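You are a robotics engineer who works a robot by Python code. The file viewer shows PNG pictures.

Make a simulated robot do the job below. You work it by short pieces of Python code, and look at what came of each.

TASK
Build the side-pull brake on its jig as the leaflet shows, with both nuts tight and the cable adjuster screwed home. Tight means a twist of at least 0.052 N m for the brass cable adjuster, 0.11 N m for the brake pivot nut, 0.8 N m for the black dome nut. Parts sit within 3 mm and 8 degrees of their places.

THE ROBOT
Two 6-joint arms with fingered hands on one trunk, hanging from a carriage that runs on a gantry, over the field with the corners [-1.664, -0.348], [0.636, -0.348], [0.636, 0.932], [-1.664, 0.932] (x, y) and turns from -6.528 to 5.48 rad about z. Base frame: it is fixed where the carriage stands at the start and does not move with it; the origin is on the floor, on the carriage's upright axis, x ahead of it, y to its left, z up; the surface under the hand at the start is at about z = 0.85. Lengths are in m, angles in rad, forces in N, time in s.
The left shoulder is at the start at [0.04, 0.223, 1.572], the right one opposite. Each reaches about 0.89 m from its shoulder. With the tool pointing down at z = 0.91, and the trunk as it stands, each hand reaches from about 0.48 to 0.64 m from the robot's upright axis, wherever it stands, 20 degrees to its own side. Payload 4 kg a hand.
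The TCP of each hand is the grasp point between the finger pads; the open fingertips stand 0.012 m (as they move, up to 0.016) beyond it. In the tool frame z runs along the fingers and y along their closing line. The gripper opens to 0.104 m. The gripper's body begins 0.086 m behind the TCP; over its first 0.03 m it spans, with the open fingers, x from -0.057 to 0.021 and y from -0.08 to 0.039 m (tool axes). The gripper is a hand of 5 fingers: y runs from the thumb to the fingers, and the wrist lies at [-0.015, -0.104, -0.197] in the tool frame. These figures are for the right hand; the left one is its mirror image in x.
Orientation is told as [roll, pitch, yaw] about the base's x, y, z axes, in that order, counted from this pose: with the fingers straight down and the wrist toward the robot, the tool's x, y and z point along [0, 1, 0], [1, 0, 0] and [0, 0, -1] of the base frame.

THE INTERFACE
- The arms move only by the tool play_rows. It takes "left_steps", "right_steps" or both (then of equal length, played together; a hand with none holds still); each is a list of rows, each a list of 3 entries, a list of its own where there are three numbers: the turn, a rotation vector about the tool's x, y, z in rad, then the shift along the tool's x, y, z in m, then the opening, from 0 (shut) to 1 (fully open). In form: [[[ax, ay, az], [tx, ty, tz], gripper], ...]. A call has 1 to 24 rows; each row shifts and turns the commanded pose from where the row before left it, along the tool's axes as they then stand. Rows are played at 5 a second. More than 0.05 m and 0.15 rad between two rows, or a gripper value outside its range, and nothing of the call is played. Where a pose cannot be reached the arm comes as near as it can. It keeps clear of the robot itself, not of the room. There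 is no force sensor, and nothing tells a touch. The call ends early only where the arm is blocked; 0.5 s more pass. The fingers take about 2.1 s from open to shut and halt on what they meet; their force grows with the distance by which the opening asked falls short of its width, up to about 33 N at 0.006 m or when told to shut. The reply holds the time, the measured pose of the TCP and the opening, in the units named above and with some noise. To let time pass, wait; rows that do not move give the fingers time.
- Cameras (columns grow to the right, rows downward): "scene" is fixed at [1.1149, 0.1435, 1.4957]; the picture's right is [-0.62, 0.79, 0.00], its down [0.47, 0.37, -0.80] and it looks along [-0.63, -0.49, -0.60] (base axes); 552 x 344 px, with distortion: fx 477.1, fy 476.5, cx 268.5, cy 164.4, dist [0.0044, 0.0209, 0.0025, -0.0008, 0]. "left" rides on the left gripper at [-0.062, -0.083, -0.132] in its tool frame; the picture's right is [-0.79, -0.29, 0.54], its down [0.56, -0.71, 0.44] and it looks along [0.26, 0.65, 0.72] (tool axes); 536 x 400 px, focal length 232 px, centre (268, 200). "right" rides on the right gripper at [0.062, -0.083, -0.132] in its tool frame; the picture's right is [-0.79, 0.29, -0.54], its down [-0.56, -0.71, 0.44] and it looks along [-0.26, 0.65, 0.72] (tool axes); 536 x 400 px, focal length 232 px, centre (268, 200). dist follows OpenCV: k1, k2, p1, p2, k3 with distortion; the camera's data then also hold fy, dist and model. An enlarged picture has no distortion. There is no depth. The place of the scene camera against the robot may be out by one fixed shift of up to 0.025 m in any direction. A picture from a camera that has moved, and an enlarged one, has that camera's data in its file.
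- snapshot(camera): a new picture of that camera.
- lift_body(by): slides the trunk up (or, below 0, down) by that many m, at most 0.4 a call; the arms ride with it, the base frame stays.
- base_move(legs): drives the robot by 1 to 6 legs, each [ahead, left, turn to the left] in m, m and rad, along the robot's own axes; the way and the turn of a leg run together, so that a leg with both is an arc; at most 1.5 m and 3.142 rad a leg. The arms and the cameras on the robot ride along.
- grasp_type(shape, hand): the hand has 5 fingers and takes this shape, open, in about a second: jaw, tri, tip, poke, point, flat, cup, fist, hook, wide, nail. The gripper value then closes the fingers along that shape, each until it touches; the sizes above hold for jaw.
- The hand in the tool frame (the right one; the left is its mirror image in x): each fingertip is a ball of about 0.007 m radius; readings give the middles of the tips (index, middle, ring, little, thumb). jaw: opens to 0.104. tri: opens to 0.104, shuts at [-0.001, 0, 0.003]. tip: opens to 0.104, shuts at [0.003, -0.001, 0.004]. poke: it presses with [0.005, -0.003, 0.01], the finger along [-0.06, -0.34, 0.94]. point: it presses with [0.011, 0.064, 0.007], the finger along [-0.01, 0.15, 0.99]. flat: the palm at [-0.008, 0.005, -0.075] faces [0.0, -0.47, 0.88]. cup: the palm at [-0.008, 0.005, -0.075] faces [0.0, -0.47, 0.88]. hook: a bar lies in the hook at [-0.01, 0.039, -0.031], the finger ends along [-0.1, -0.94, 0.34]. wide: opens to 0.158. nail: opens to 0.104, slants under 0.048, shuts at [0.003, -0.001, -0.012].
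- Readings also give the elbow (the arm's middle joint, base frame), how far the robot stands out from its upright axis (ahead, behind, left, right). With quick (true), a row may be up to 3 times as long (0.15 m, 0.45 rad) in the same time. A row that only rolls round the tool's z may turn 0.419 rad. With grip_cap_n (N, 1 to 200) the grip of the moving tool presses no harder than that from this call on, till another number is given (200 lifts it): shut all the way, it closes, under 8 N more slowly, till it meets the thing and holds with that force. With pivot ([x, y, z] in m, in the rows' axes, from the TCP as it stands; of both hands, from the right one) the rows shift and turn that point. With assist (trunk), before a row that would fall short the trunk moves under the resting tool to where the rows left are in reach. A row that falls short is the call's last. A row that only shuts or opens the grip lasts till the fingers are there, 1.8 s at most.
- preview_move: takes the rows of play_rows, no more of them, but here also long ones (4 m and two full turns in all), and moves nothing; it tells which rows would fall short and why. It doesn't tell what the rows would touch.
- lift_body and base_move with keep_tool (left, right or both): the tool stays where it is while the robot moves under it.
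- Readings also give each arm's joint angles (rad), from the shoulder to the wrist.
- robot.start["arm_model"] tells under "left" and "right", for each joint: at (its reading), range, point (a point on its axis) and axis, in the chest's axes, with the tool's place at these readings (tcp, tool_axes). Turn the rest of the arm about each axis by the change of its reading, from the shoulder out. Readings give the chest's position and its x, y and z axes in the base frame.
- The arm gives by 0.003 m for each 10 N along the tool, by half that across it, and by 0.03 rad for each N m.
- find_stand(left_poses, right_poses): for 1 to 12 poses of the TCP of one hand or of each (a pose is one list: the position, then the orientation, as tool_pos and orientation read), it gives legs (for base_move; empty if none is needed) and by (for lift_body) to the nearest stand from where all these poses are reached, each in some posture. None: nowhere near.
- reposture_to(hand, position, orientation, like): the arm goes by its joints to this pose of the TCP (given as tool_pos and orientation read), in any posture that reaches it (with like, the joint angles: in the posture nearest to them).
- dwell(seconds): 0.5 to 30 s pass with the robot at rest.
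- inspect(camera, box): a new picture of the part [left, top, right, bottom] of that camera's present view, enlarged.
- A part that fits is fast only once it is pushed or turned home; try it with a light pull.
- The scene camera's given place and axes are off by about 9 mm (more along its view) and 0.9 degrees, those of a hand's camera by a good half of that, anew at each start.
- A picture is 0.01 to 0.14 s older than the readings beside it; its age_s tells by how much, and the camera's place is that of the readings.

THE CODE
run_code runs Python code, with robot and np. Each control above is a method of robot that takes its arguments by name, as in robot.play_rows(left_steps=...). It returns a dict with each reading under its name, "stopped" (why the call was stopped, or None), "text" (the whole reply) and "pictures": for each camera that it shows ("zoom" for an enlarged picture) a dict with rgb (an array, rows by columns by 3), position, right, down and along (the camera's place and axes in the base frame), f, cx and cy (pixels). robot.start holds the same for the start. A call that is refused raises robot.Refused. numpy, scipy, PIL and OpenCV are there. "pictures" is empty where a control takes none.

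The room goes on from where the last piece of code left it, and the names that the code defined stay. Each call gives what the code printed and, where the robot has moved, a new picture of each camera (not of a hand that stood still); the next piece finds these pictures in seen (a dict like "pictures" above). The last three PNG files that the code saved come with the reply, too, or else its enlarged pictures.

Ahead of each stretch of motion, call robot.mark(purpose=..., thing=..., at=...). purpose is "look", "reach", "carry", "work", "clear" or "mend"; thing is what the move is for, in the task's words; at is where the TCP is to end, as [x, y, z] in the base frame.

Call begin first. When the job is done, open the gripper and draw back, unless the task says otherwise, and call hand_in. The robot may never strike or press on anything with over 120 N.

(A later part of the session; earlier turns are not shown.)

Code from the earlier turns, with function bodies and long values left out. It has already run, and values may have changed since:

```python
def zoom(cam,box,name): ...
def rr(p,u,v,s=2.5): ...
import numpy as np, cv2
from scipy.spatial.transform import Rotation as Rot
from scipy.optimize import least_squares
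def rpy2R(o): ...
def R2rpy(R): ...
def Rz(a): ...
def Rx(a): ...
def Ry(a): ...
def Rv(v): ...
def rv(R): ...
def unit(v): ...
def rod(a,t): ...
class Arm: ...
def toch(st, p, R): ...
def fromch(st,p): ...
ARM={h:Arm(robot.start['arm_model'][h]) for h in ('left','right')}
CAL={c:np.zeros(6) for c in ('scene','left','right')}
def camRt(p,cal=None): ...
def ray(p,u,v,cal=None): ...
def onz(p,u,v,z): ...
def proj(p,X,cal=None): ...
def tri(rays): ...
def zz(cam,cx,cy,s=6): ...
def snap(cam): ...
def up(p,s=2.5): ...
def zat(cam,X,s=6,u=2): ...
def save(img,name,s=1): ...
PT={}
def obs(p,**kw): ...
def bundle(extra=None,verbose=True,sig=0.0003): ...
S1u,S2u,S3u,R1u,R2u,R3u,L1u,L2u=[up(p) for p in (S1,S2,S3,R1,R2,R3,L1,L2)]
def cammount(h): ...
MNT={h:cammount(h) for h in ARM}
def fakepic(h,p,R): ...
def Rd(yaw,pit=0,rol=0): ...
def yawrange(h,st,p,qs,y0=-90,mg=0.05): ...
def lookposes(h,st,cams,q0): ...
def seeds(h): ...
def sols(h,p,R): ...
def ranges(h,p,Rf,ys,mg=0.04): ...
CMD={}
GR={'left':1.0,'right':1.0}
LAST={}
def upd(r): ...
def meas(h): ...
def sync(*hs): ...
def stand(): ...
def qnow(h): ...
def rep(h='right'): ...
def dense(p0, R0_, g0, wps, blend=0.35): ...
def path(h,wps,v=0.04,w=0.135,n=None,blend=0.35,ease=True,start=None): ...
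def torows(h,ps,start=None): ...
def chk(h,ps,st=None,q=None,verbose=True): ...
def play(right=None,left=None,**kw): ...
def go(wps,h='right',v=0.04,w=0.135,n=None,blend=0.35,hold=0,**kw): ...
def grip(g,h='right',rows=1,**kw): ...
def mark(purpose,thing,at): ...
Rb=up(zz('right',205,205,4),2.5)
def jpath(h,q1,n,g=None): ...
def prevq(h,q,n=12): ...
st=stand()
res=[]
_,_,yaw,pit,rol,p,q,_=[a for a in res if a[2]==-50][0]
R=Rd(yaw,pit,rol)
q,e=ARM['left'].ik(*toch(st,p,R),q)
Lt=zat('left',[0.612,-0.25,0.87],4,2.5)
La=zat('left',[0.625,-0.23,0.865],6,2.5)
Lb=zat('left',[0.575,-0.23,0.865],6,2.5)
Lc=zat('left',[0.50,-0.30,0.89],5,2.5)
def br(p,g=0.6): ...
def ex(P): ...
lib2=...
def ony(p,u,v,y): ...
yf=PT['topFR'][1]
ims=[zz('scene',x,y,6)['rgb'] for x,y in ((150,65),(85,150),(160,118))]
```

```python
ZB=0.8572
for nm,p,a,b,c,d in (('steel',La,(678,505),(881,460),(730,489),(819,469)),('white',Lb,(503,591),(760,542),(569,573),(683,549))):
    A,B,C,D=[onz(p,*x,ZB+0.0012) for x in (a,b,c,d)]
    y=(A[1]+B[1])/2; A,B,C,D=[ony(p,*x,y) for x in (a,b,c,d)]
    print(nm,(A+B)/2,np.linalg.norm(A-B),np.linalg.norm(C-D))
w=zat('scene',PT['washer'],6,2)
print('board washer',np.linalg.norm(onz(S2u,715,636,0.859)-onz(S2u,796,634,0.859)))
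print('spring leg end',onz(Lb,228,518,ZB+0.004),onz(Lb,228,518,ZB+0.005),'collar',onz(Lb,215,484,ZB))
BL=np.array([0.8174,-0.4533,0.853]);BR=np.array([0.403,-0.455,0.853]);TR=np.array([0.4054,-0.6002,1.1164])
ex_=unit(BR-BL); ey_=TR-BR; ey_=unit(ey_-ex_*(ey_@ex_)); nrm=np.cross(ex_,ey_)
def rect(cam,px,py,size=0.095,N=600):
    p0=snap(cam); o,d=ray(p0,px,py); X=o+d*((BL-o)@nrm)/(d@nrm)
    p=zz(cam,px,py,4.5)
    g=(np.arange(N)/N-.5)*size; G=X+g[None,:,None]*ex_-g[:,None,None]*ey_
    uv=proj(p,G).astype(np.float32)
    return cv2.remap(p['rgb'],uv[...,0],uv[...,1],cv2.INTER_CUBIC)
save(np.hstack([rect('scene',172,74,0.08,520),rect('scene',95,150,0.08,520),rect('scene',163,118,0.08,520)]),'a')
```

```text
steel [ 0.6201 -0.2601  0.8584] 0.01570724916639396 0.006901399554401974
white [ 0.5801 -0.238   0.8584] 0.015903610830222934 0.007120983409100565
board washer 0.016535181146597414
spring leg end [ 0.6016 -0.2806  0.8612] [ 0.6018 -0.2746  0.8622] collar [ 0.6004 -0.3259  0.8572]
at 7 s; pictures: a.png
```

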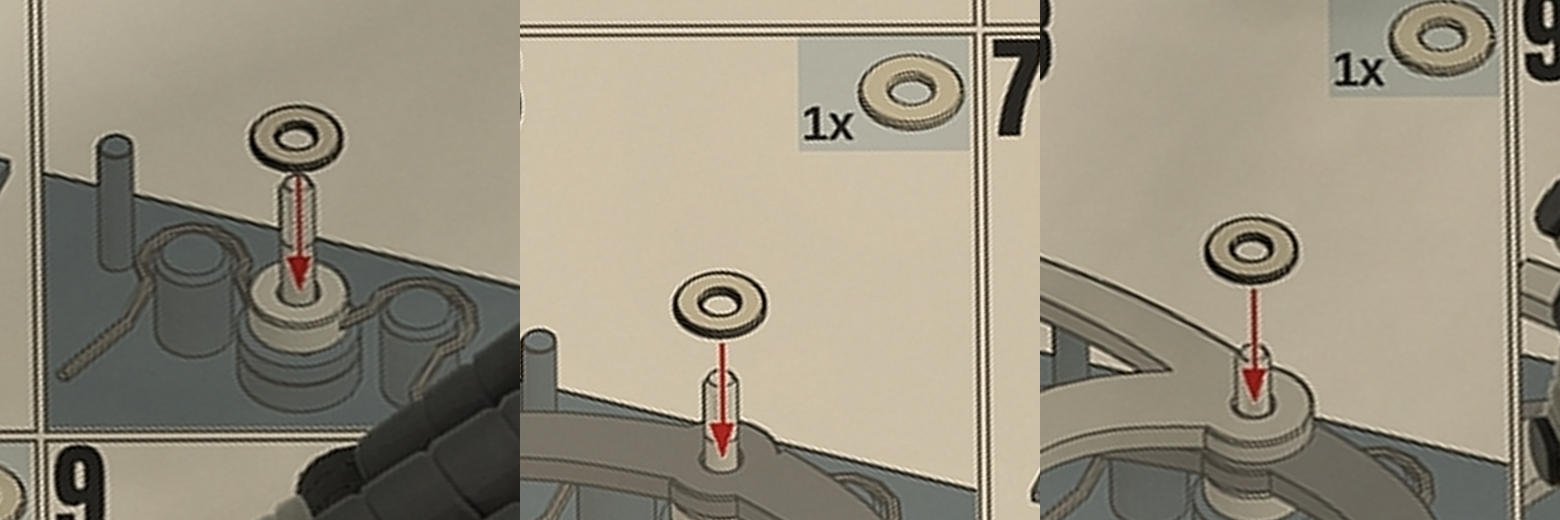

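```python
def topview(p,c,z,size=0.04,N=600,grid=0.005,g=1.0):
    a=(np.arange(N)/N-.5)*size
    G=np.stack([c[0]+a[None,:]+0*a[:,None],c[1]-a[:,None]+0*a[None,:],np.full((N,N),z)],-1)
    uv=proj(p,G).astype(np.float32)
    im=cv2.remap(p['rgb'],uv[...,0],uv[...,1],cv2.INTER_CUBIC)
    if g!=1: im=(255*(im/255.)**g).astype(np.uint8)
    im=im.copy()
    if grid:
        k=int(size/2/grid)
        for i in range(-k,k+1):
            for j in range(-k,k+1):
                cv2.circle(im,(int(round(N/2+i*grid/size*N)),int(round(N/2+j*grid/size*N))),3 if i==0 and j==0 else 1,(0,255,0),-1)
    return im
def hexfit(P):
    P=np.array(P)[:,:2]
    def f(x):
        d=P-x[:2]; a=np.arctan2(d[:,1],d[:,0]); k=np.round((a-x[3])/(np.pi/3)); b=x[3]+k*np.pi/3
        return (d-x[2]*np.c_[np.cos(b),np.sin(b)]).ravel()
    best=min((least_squares(f,np.r_[P.mean(0),0.007,a]) for a in (0,0.35,0.7)),key=lambda s:s.cost)
    x=best.x; return x[:2],x[2],np.degrees(x[3])%60,np.sqrt(2*best.cost/len(P))
print('socket',hexfit([onz(Rb,u,v,0.8948) for u,v in ((120,787),(200,781),(244,838),(212,904),(131,910),(89,851))]))
print('hex z',ony(Lc,1140,490,-0.3448),ony(Lc,1090,541,-0.3448))
Zb=zat('right',[0.5016,-0.3448,0.9],6,2); Zs=zat('scene',[0.5016,-0.3448,0.9],6,2); Zl=zat('left',[0.5016,-0.3448,0.905],6,2)
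save(np.hstack([topview(Zb,(0.5016,-0.3448),0.8935,0.03),topview(Zs,(0.5016,-0.3448),0.8935,0.03)]),'a')
def side(p,c,size=0.06,N=700,axis='y',grid=0.005,g=1.0):
    # view on the vertical plane through c (axis='y': plane y=const, +x to the left as seen from the front)
    a=(np.arange(N)/N-.5)*size; c=np.array(c,float)
    if axis=='y': e=np.array([-1.,0,0])
    elif axis=='x': e=np.array([0,1.,0])
    else:
        d=c-camRt(p)[1]; e=unit(np.cross(d,[0,0,1]))
    G=c+a[None,:,None]*e-a[:,None,None]*np.array([0,0,1.])
    uv=proj(p,G).astype(np.float32); im=cv2.remap(p['rgb'],uv[...,0],uv[...,1],cv2.INTER_CUBIC)
    if g!=1: im=(255*(im/255.)**g).astype(np.uint8)
    im=im.copy()
    if grid:
        k=int(size/2/grid)
        for i in range(-k,k+1):
            for j in range(-k,k+1):
                cv2.circle(im,(int(round(N/2+i*grid/size*N)),int(round(N/2+j*grid/size*N))),3 if i==0 and j==0 else 1,(0,255,0),-1)
    return im
save(np.hstack([side(Zl,(0.5016,-0.3448,0.9),0.07),side(La,(0.6394,-0.1928,0.86),0.035)]),'b')
```

```text
socket (array([ 0.6059, -0.3051]), np.float64(0.007928417430080839), np.float64(58.80888055527392), np.float64(0.00020058234018330396))
hex z [ 0.504  -0.3448  0.8912] [ 0.5097 -0.3448  0.8872]
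at 7 s; pictures: a.png, b.png
```

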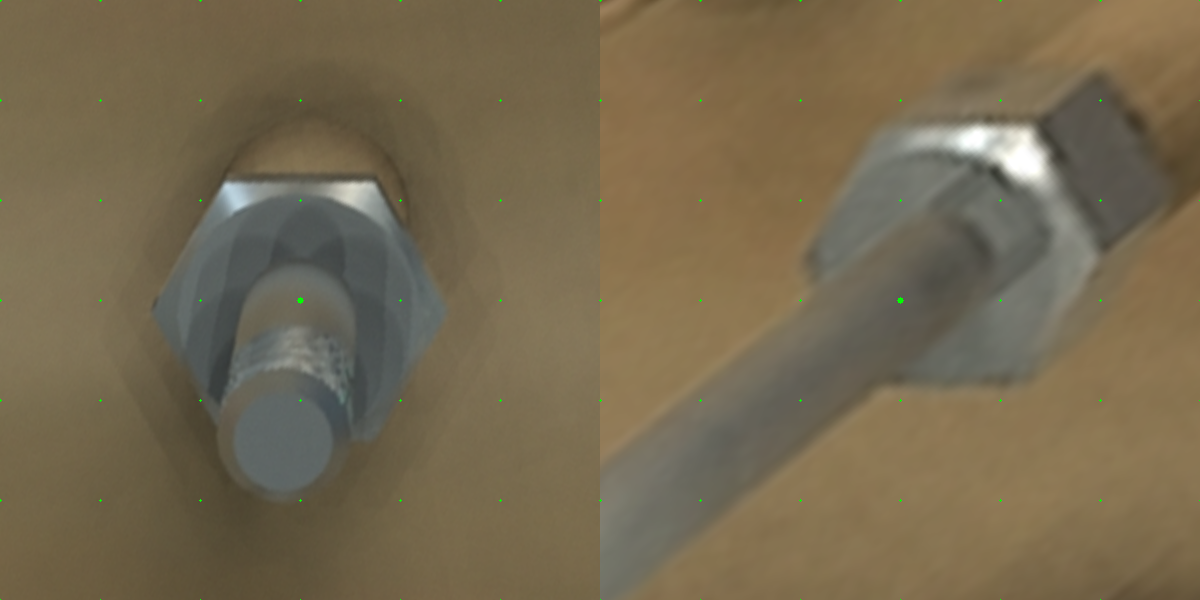

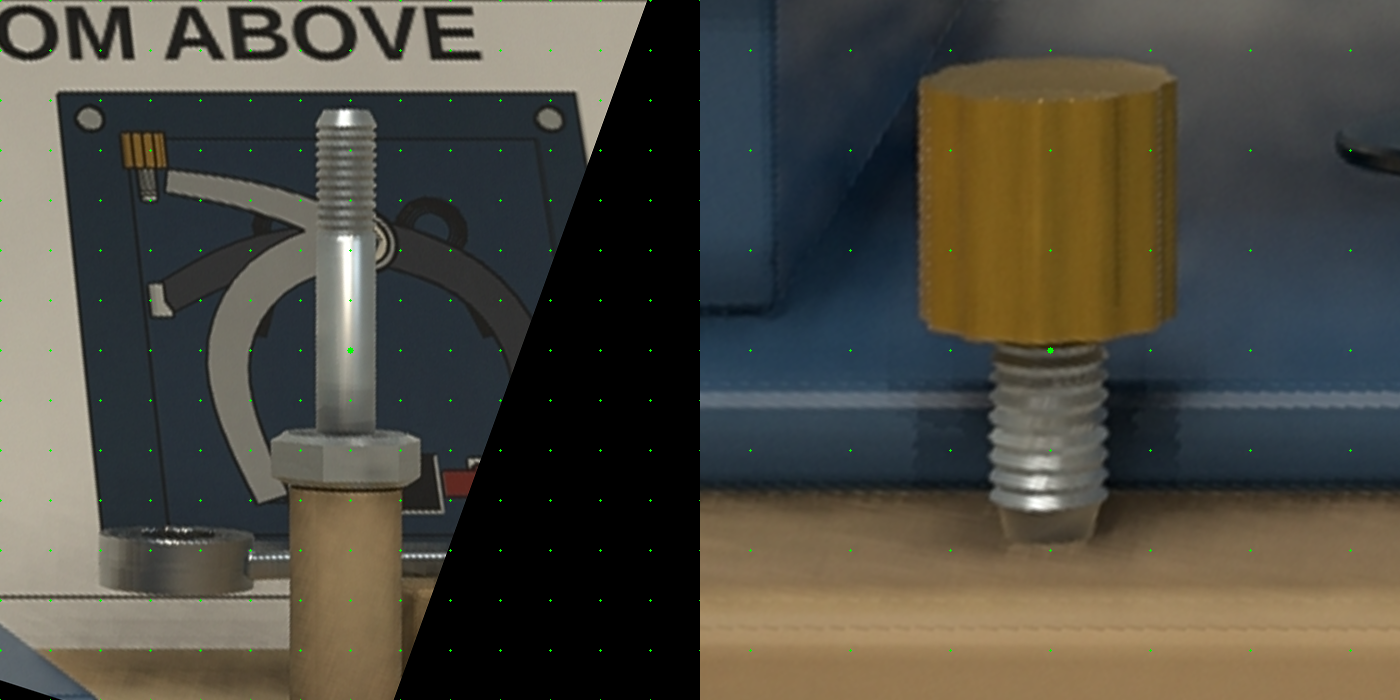

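```python
mark('reach','pivot bolt',[0.5016,-0.3448,0.915])
r=upd(robot.grasp_type(shape='tip',hand='right')); print(r['right_fingertips'],r['right_width'])
TIPO=np.array([0.003,-0.001,0.004])
R=Rd(-20); B0=np.array([0.5018,-0.3448,0.912])
p=B0-R@TIPO
r=go([(p+[0.01,0,0.06],R,0.4),(p+[0,0,0.025],R,0.25)])
print(r['right_fingertips'])
save(zat('scene',B0+[0,0,0.03],4,2),'a'); save(zat('left',B0+[0,0,0.03],3,2),'b')
```

```text
[[0.0104, 0.0574, 0.0034], [-0.0098, -0.0032, -0.0443], [-0.0258, -0.0071, -0.0517], [-0.042, -0.0105, -0.057], [0.0, -0.0585, 0.0021]] 0.0991
right t=9.4 pos [ 0.5032 -0.3469  0.9411] rpy [ -0.1  -0.1 -20. ] w 0.0301 err mm [1.5 1.1 0.1] deg [-0.15 -0.07  0.  ] q [-0.75  0.77  1.94  0.06 -0.58  0.86] zc 1.4721
[[0.0077, 0.0177, 0.0033], [-0.0096, -0.0034, -0.0469], [-0.0258, -0.0085, -0.0541], [-0.0419, -0.0098, -0.0623], [0.0002, -0.0222, 0.0028]]
at 9 s; pictures: scene, right, a.png, b.png
```

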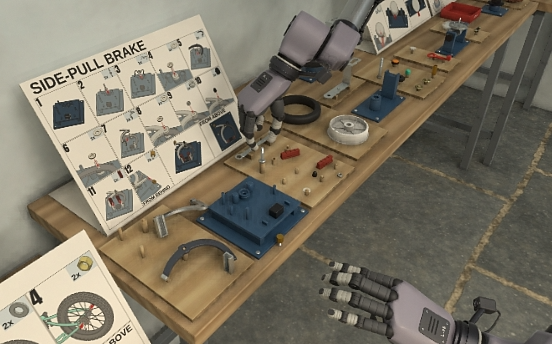

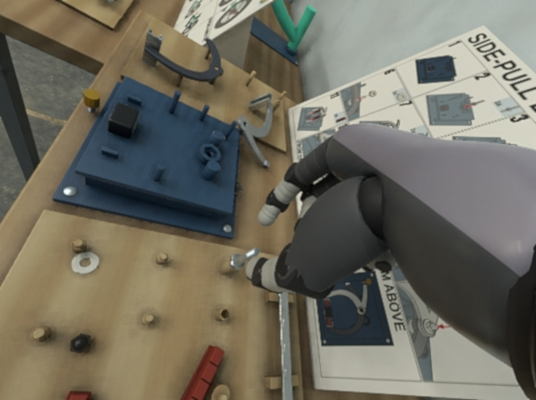

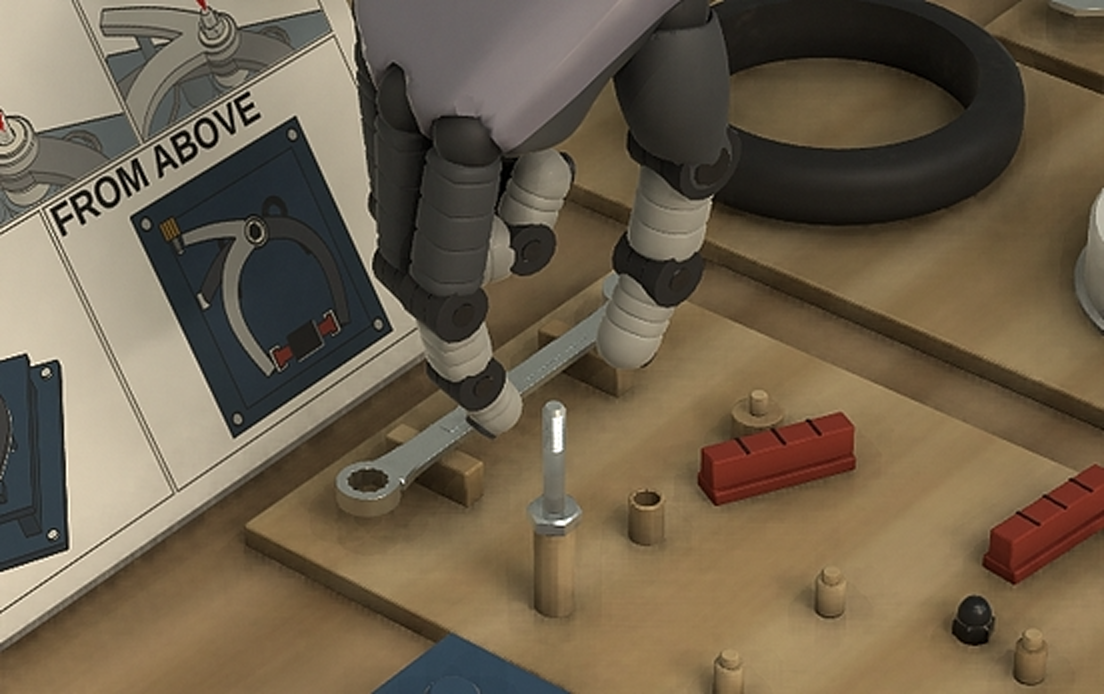

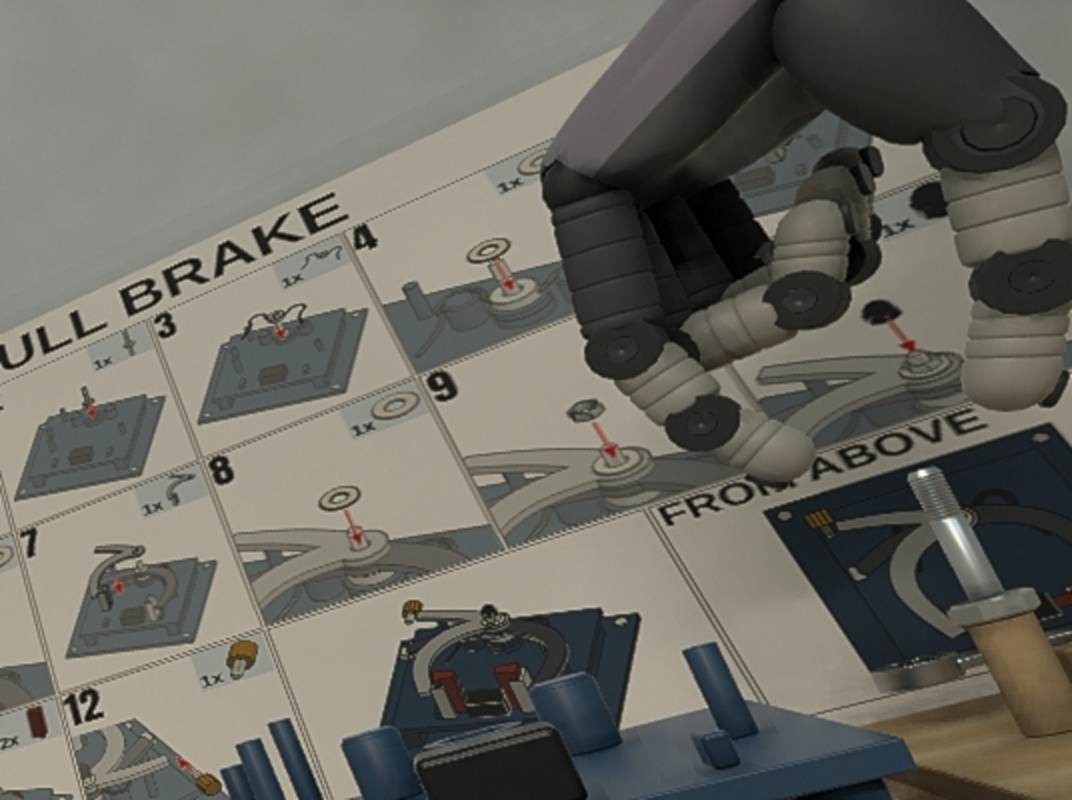

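```python
def camtool(h):
    p=snap(h); M=Rot.from_matrix(np.stack([p['right'],p['down'],p['along']],1)).as_matrix()
    R=M@MNT[h][1].T; return p['position']-R@MNT[h][0],R
def tips(h='right'):
    p,R=meas(h); return p+np.array(LAST[h+'_fingertips'])@R.T
def draw(p,X,r=0,col=(0,255,0),im=None):
    im=p['rgb'].copy() if im is None else im
    M,o=camRt(p)
    for x in np.atleast_2d(X):
        u=proj(p,x); cv2.circle(im,(int(round(u[0])),int(round(u[1]))),2,col,-1)
        if r:
            d=unit(x-o); a=unit(np.cross(d,[0.3,0.5,0.8])); b=np.cross(d,a); t=np.linspace(0,2*np.pi,40)
            c=proj(p,x+r*(np.cos(t)[:,None]*a+np.sin(t)[:,None]*b))
            cv2.polylines(im,[np.round(c*8).astype(np.int32)],True,col,1,cv2.LINE_AA,3)
    return im
def poly(p,X,col=(0,255,0),im=None,closed=False):
    im=p['rgb'].copy() if im is None else im
    cv2.polylines(im,[np.round(proj(p,np.array(X))*8).astype(np.int32)],closed,col,1,cv2.LINE_AA,3); return im
a,b=camtool('right'); print(a-meas('right')[0],rv(b@meas('right')[1].T)); a,b=camtool('left'); print(a-meas('left')[0],rv(b@meas('left')[1].T))
T=tips()[[0,4]]; c=T.mean(0); print(T,c)
for n,cam,s in (('a','scene',6),('b','left',5),('c','right',4)):
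    z=zat(cam,c-[0,0,0.008],s,2); im=draw(z,T,0.007); draw(z,PT['bolttop'],0,(255,0,0),im); save(im,n)
```

```text
[-0.0011  0.0006  0.0002] [ 0.002  -0.0018  0.0007]
[-0.0016  0.003   0.0013] [ 0.0007 -0.0022  0.0019]
[[ 0.5225 -0.3457  0.9378]
 [ 0.4824 -0.3391  0.9383]] [ 0.5024 -0.3424  0.938 ]
at 9 s; pictures: a.png, b.png, c.png
```

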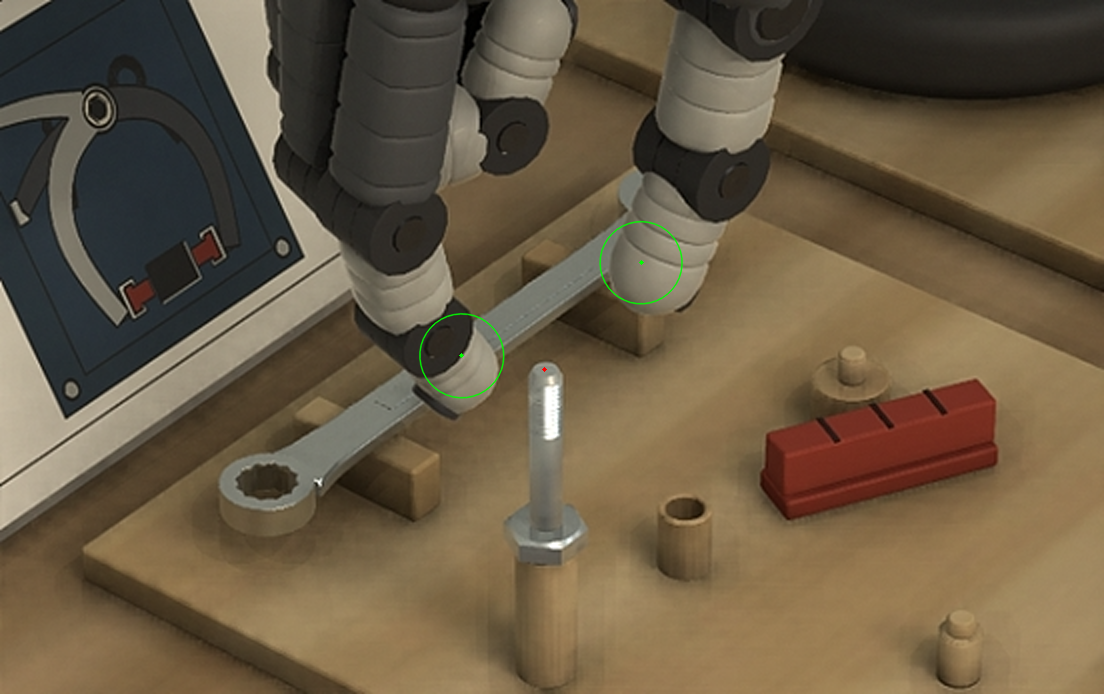

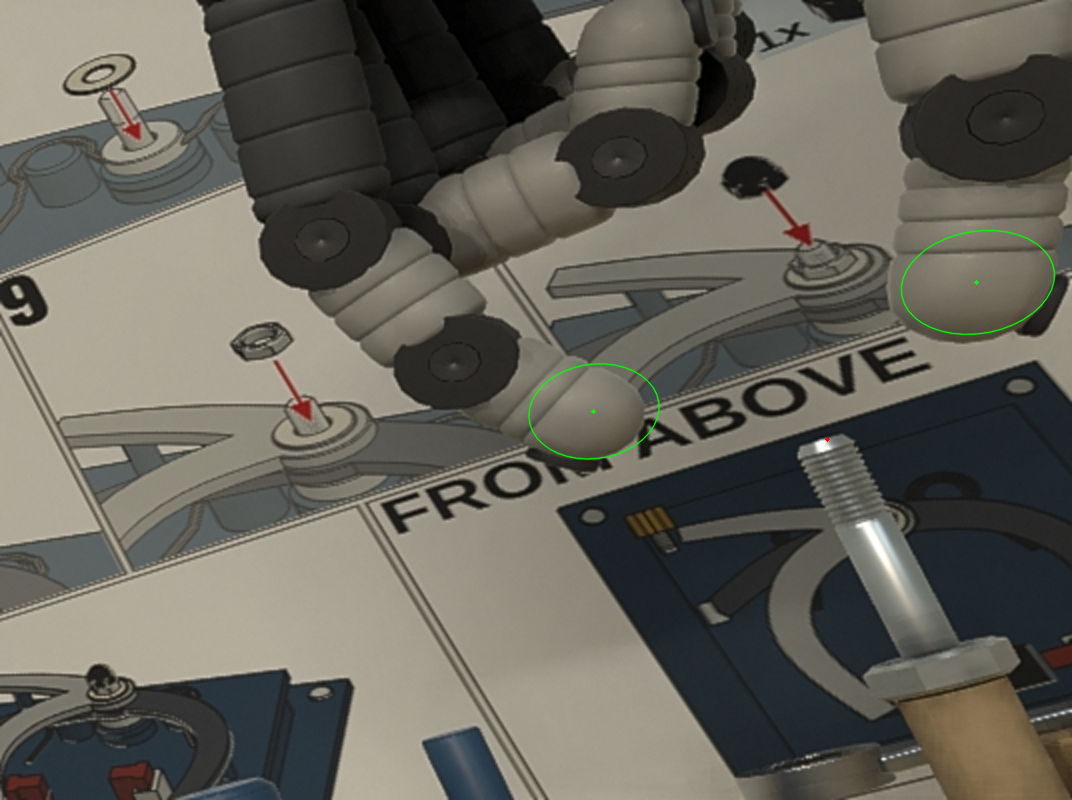

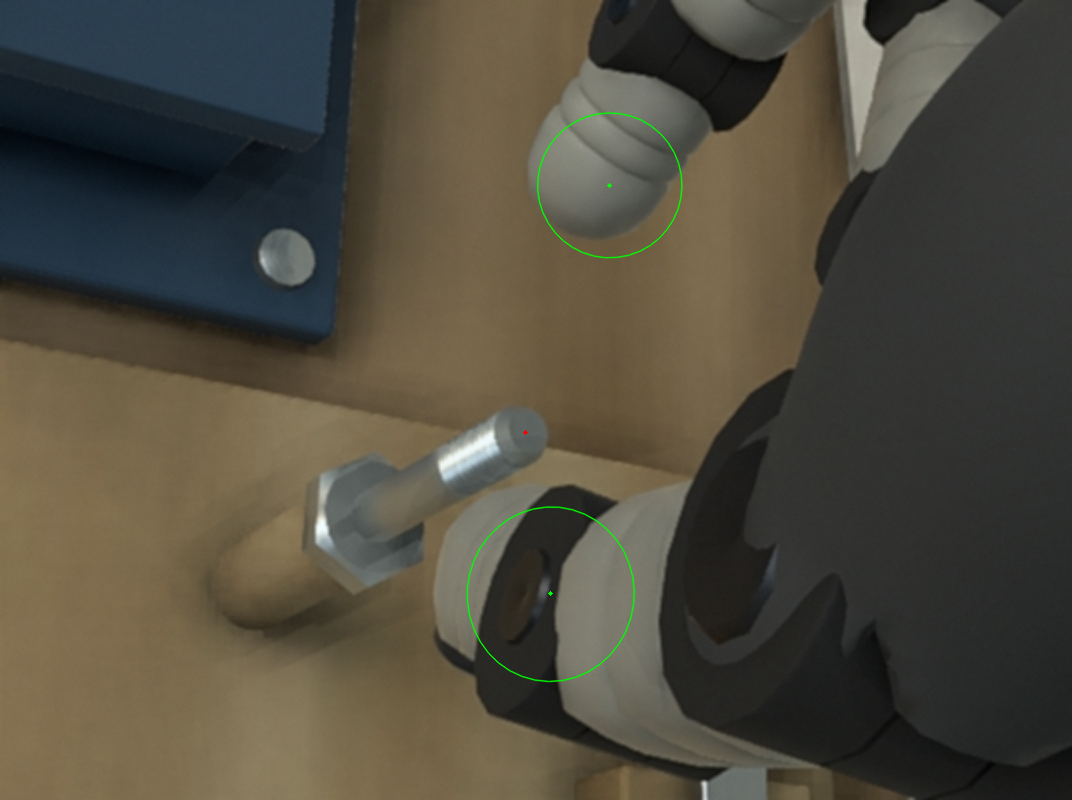

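```python
LOG=[]
def upd(r):
    LAST.update({k:v for k,v in r.items() if k!='pictures'})
    e={k:v for k,v in r.items() if k not in('pictures','text')}
    e['cams']={c:{a:b for a,b in p.items() if a!='rgb'} for c,p in r.get('pictures',{}).items()}
    LOG.append(e)
    if r.get('stopped'): print('STOPPED:',r['stopped'])
    return r
zs=zat('scene',c-[0,0,0.008],6,2); zl=zat('left',c-[0,0,0.008],5,2); zr=zat('right',c-[0,0,0.008],4,2)
obs(zr,bolttop=(525,433),rivBR=(287,257),itip1=(598,171)); obs(zl,itip1=(585,412),ttip1=(973,283)); obs(zs,itip1=(460,373),ttip1=(654,269))
KNOWN={'itip1':T[0].copy(),'ttip1':T[1].copy()}
ex0=ex
def ex2(P):
    r=ex0(P)
    for k,v in KNOWN.items(): r+=list((P[k]-v)/0.0008)
    return r
_=bundle(ex2,verbose=False); print(CAL); print({k:PT[k] for k in ('itip1','ttip1','bolttop','hexsock','topFR')},T)
```

```text
{'scene': array([-0.0061, -0.0009, -0.0071,  0.0073,  0.0192, -0.0059]), 'left': array([-0.0023, -0.0043,  0.0023,  0.0018, -0.0026,  0.    ]), 'right': array([-0.0016,  0.0021,  0.0082, -0.0023,  0.0031, -0.0031])}
{'itip1': array([ 0.5228, -0.3454,  0.9375]), 'ttip1': array([ 0.4823, -0.3384,  0.938 ]), 'bolttop': array([ 0.5008, -0.3459,  0.9237]), 'hexsock': array([ 0.6053, -0.3057,  0.8945]), 'topFR': array([ 0.5501, -0.2125,  0.8826])} [[ 0.5225 -0.3457  0.9378]
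 [ 0.4824 -0.3391  0.9383]]
at 9 s; pictures: 132_zoom.png, 134_zoom.png, 136_zoom.png
```

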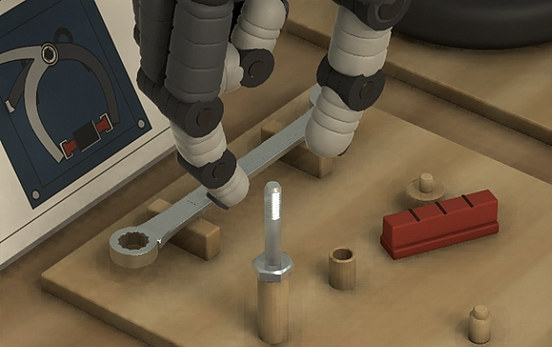

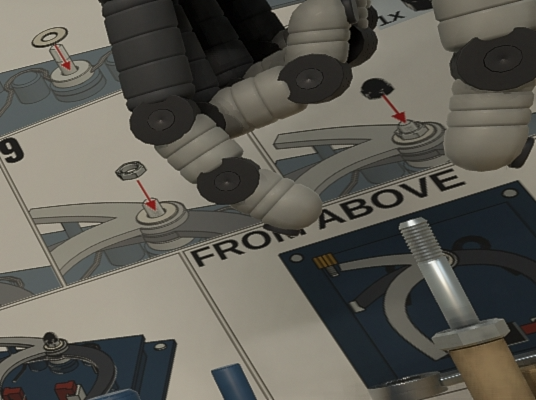

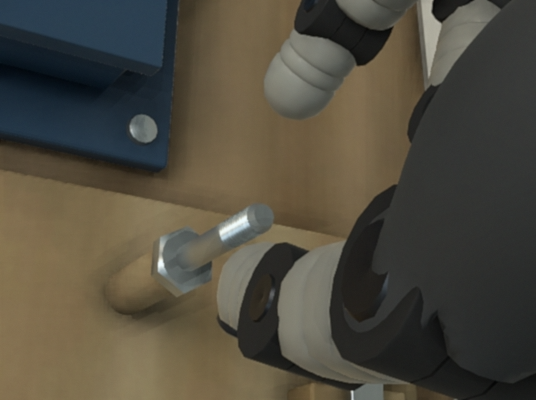

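```python
def trim(h='right',k=0.6):
    p,R=meas(h); CMD[h]=(CMD[h][0]+k*(p-CMD[h][0]),Rv(k*0.5*rv(R@CMD[h][1].T))@CMD[h][1])
trim(k=0.8)
TIPO=np.array([0.0033,-0.0013,0.0035])
B0=np.r_[PT['bolttop'][:2],0.912]; R=Rd(-20); p=B0-R@TIPO
mark('reach','pivot bolt',p)
go([(p,R,0.17)],v=0.012)
r=grip(0,grip_cap_n=12); print(r['right_fingertips'],tips()[[0,4]].mean(0))
def three(c,ss=(6,6,5),u=1.5,name='a',f=None):
    P=[zat(cam,c,s,u) for cam,s in zip(('scene','left','right'),ss)]
    ims=[(f(p) if f else p['rgb']) for p in P]
    H=max(i.shape[0] for i in ims)
    for n,i in zip('abc',ims): save(i,n)
    return P
_=three(B0)
```

```text
right t=10.7 pos [ 0.4992 -0.3494  0.9152] rpy [ -0.1  -0.1 -20. ] w 0.0185 err mm [-1.7  0.  -0.3] deg [-0.15 -0.07  0.  ] q [-0.7   0.68  1.86  0.1  -0.55  0.74] zc 1.4721
right t=12.0 pos [ 0.4994 -0.3487  0.9146] rpy [ -0.1  -0.1 -20. ] w 0.0009 err mm [-1.5  0.7 -0.9] deg [-0.09 -0.09  0.  ] q [-0.7   0.68  1.86  0.1  -0.55  0.74] zc 1.4721
[[0.0069, 0.0031, 0.0036], [-0.01, -0.0043, -0.0491], [-0.0258, -0.0071, -0.0571], [-0.0424, -0.0091, -0.0638], [-0.001, -0.0091, 0.003]] [ 0.4976 -0.3449  0.9113]
at 12 s; pictures: scene, right, a.png, b.png, c.png
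```

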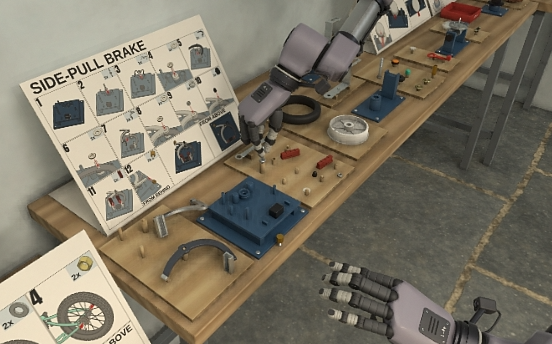

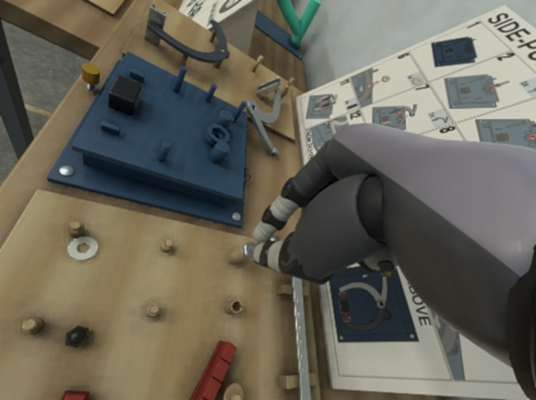

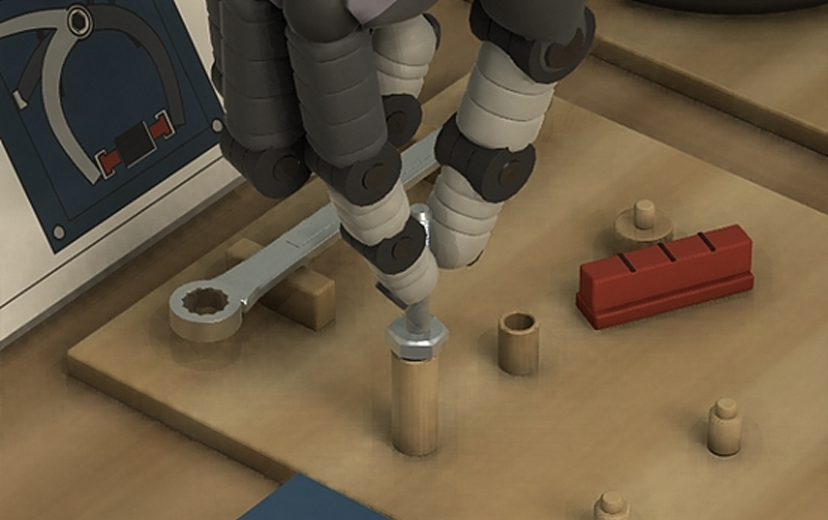

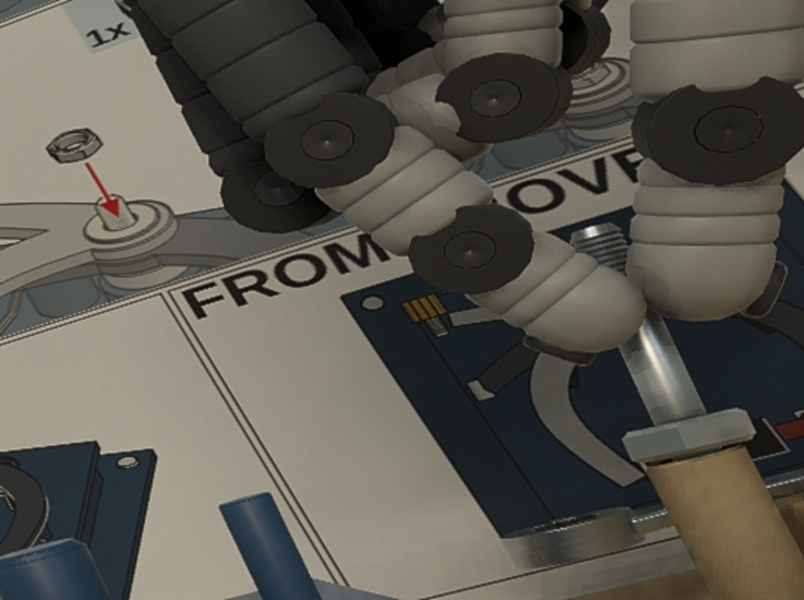

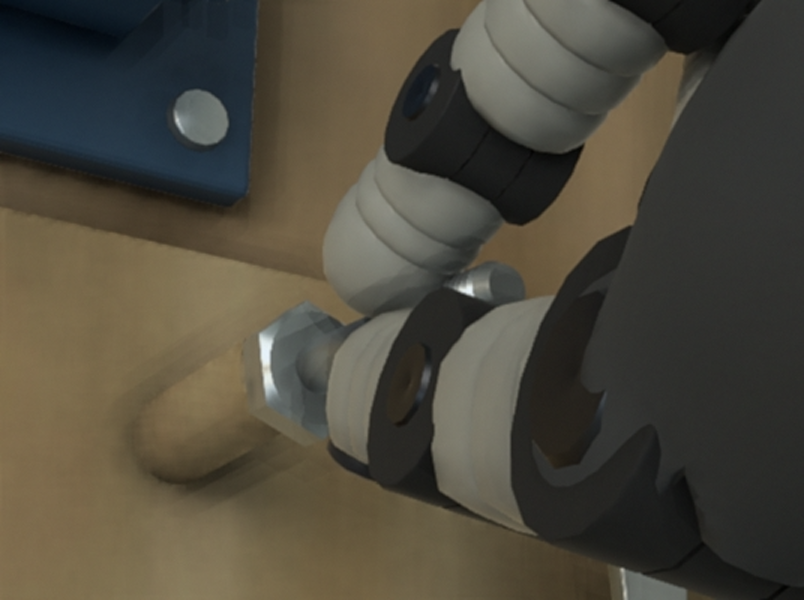

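```python
for e in LOG:
    print(e['left_tool_pos'],e['left_orientation'],e['right_tool_pos'],e['right_orientation'],{c:p['position'] for c,p in e['cams'].items() if c!='scene'})
NOM={'right':np.array([0.062,-0.083,-0.132]),'left':np.array([-0.062,-0.083,-0.132])}
for h in NOM:
    p=snap(h); print(h,p['position'],p['position']-meas(h)[1]@NOM[h],meas(h)[0])
print(zl['position'],Lt['position'],Lt['along'],snap('left')['along'])
```

```text
[0.7111, -0.0165, 0.924] [-0.517, -1.044, -0.878] [0.4992, -0.3494, 0.9152] [-0.002, -0.002, -0.349] {}
[0.7113, -0.0162, 0.924] [-0.514, -1.045, -0.877] [0.4994, -0.3487, 0.9146] [-0.001, -0.002, -0.349] {}
right [ 0.4425 -0.2641  1.0478] [ 0.4995 -0.351   0.916 ] [ 0.4994 -0.3487  0.9146]
left [0.6132 0.1228 0.9255] [ 0.7119 -0.0129  0.9243] [ 0.7113 -0.0162  0.924 ]
[0.613  0.1224 0.9255] [0.6127 0.1227 0.9254] [ 0.5218 -0.8332  0.1831] [ 0.5221 -0.8332  0.1826]
at 12 s; pictures: none, as the robot has not moved
```

```python
p0,R=CMD['right']
mark('mend','pivot bolt',p0+[0,0,0.028])
grip(0.16)
go([(p0+[0,0,0.028],R,0.3)],v=0.02)
r=upd(robot.grasp_type(shape='tri',hand='right')); GR['right']=1.0; print(r['right_fingertips'])
Zb=zat('right',[0.5008,-0.3459,0.9],6,2); Zs=zat('scene',[0.5008,-0.3459,0.9],6,2); Zl=zat('left',[0.5008,-0.3459,0.905],6,2)
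save(np.hstack([topview(Zb,(0.5008,-0.3459),0.8913,0.03),topview(Zs,(0.5008,-0.3459),0.8913,0.03),side(Zl,(0.5008,-0.3459,0.905),0.06,600)]),'a')
```

```text
right t=13.1 pos [ 0.499  -0.3491  0.9145] rpy [  0.   -0.2 -20. ] w 0.0188 err mm [-1.9  0.3 -1. ] deg [-0.08 -0.22  0.  ] q [-0.7   0.68  1.86  0.1  -0.55  0.74] zc 1.4721
right t=14.0 pos [ 0.5005 -0.3504  0.942 ] rpy [  0.   -0.2 -20. ] w 0.0312 err mm [-0.4 -1.  -1.5] deg [-0.08 -0.22  0.  ] q [-0.77  0.79  1.94  0.06 -0.57  0.89] zc 1.4721
[[0.011, 0.0577, 0.0027], [-0.0099, 0.0518, 0.0042], [-0.0258, -0.0068, -0.0546], [-0.0421, -0.0098, -0.0619], [-0.0003, -0.0593, 0.002]]
at 15 s; pictures: scene, right, a.png
```

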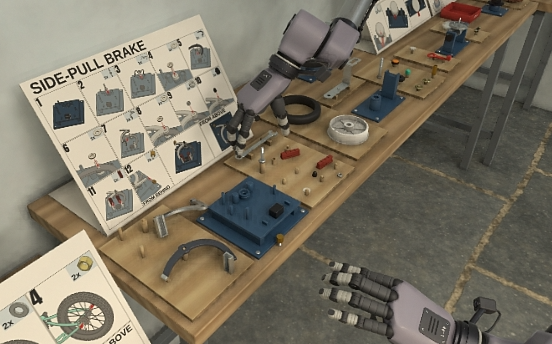

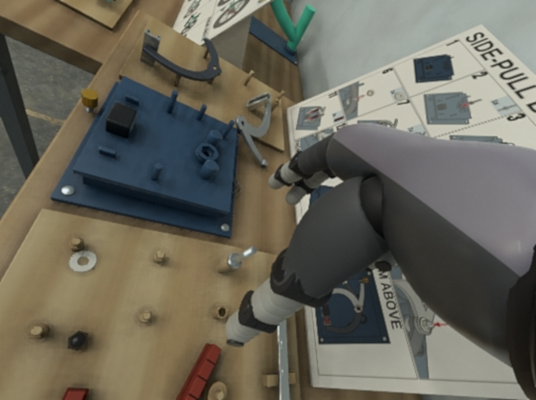

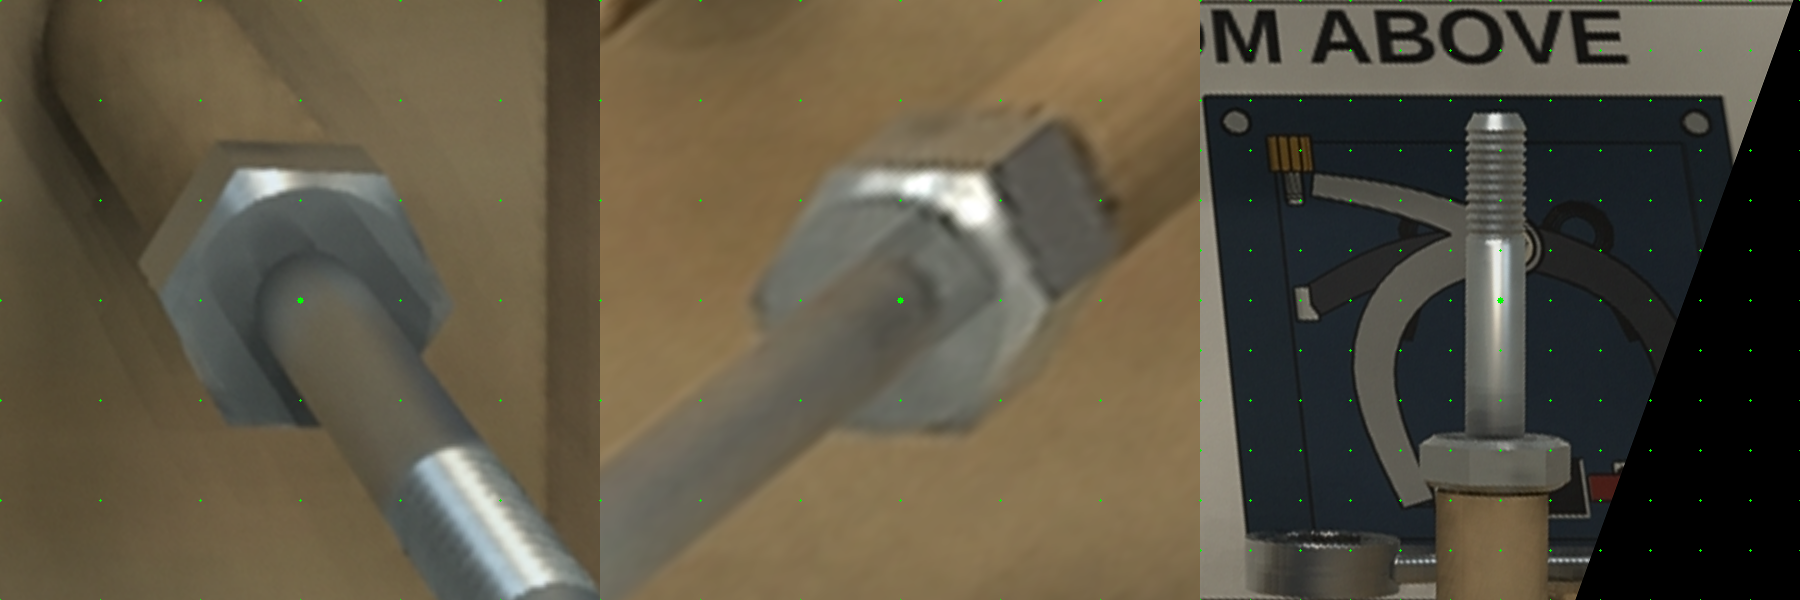

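```python
TRIO=np.array([-0.0015,0.001,0.0035]); R=Rd(-20)
B0=np.array([0.5012,-0.3459,0.913]); p=B0-R@TRIO+[0.001,0,0.001]
mark('reach','pivot bolt',p)
r=go([(p+[0,0,0.015],R,0.45),(p,R,0.13)],v=0.012,hold=3)
print(r['right_fingertips'])
T=tips()[[0,1,4]]; print(T)
def f(p):
    im=draw(p,T,0.0065); return poly(p,[B0-[0,0,0.02],B0+[0,0,0.011]],(255,0,0),im)
_=three(B0,f=f)
p,R=meas('right'); print('bolt in tool',R.T@(B0-p)); p,R=camtool('right'); print('bolt in camtool',R.T@(B0-p))
```

```text
right t=17.1 pos [ 0.4991 -0.3448  0.9155] rpy [  0.   -0.2 -20. ] w 0.0161 err mm [-2.7 -0.7 -2. ] deg [-0.08 -0.22  0.  ] q [-0.7   0.67  1.87  0.09 -0.56  0.73] zc 1.4721
[[0.0069, 0.0123, 0.004], [-0.0097, 0.0134, 0.0026], [-0.0258, -0.0068, -0.0546], [-0.0421, -0.0098, -0.0619], [0.0001, -0.0141, 0.0025]]
[[ 0.513  -0.3425  0.9115]
 [ 0.5084 -0.3585  0.913 ]
 [ 0.4859 -0.3399  0.9129]]
bolt in tool [-0.0003  0.0023  0.0025]
bolt in camtool [-0.0016  0.0006  0.0041]
at 17 s; pictures: scene, right, a.png, b.png, c.png
```

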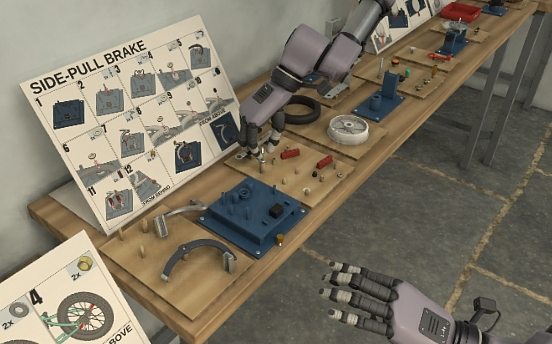

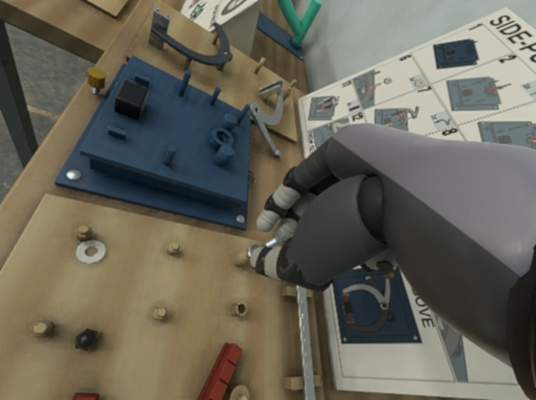

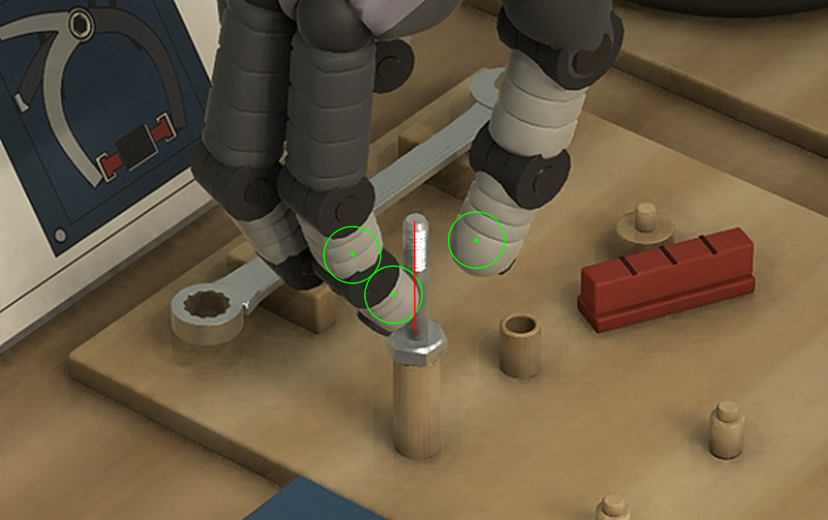

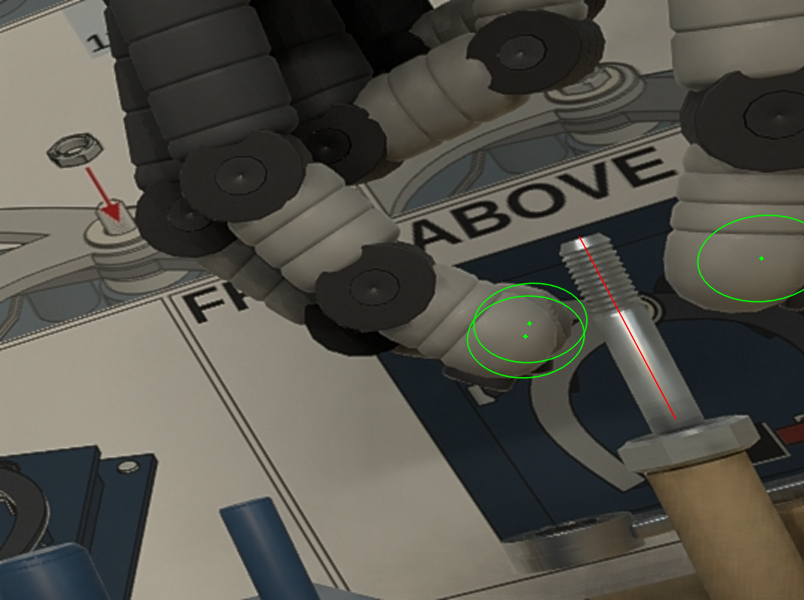

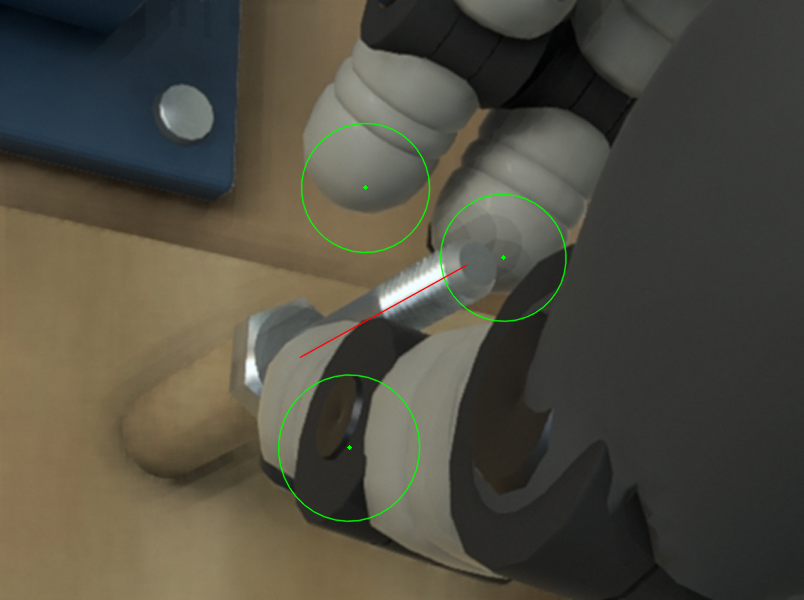

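```python
def rmeas(h): return np.array(LAST[h+'_tool_pos']),rpy2R(LAST[h+'_orientation'])
meas=camtool
r=grip(0,grip_cap_n=15); print(r['right_fingertips'])
_=three(B0)
```

```text
right t=18.6 pos [ 0.5012 -0.3442  0.917 ] rpy [ -0.    0.1 -20.1] w 0.0015 err mm [-0.6 -0.1 -0.5] deg [ 0.03  0.08 -0.06] q [-0.7   0.67  1.87  0.09 -0.56  0.73] zc 1.4721
[[0.0061, 0.0019, 0.0033], [-0.01, 0.0044, 0.0033], [-0.0263, -0.0072, -0.0598], [-0.0417, -0.0103, -0.0655], [0.0008, -0.0054, 0.0006]]
at 19 s; pictures: scene, right, a.png, b.png, c.png
```

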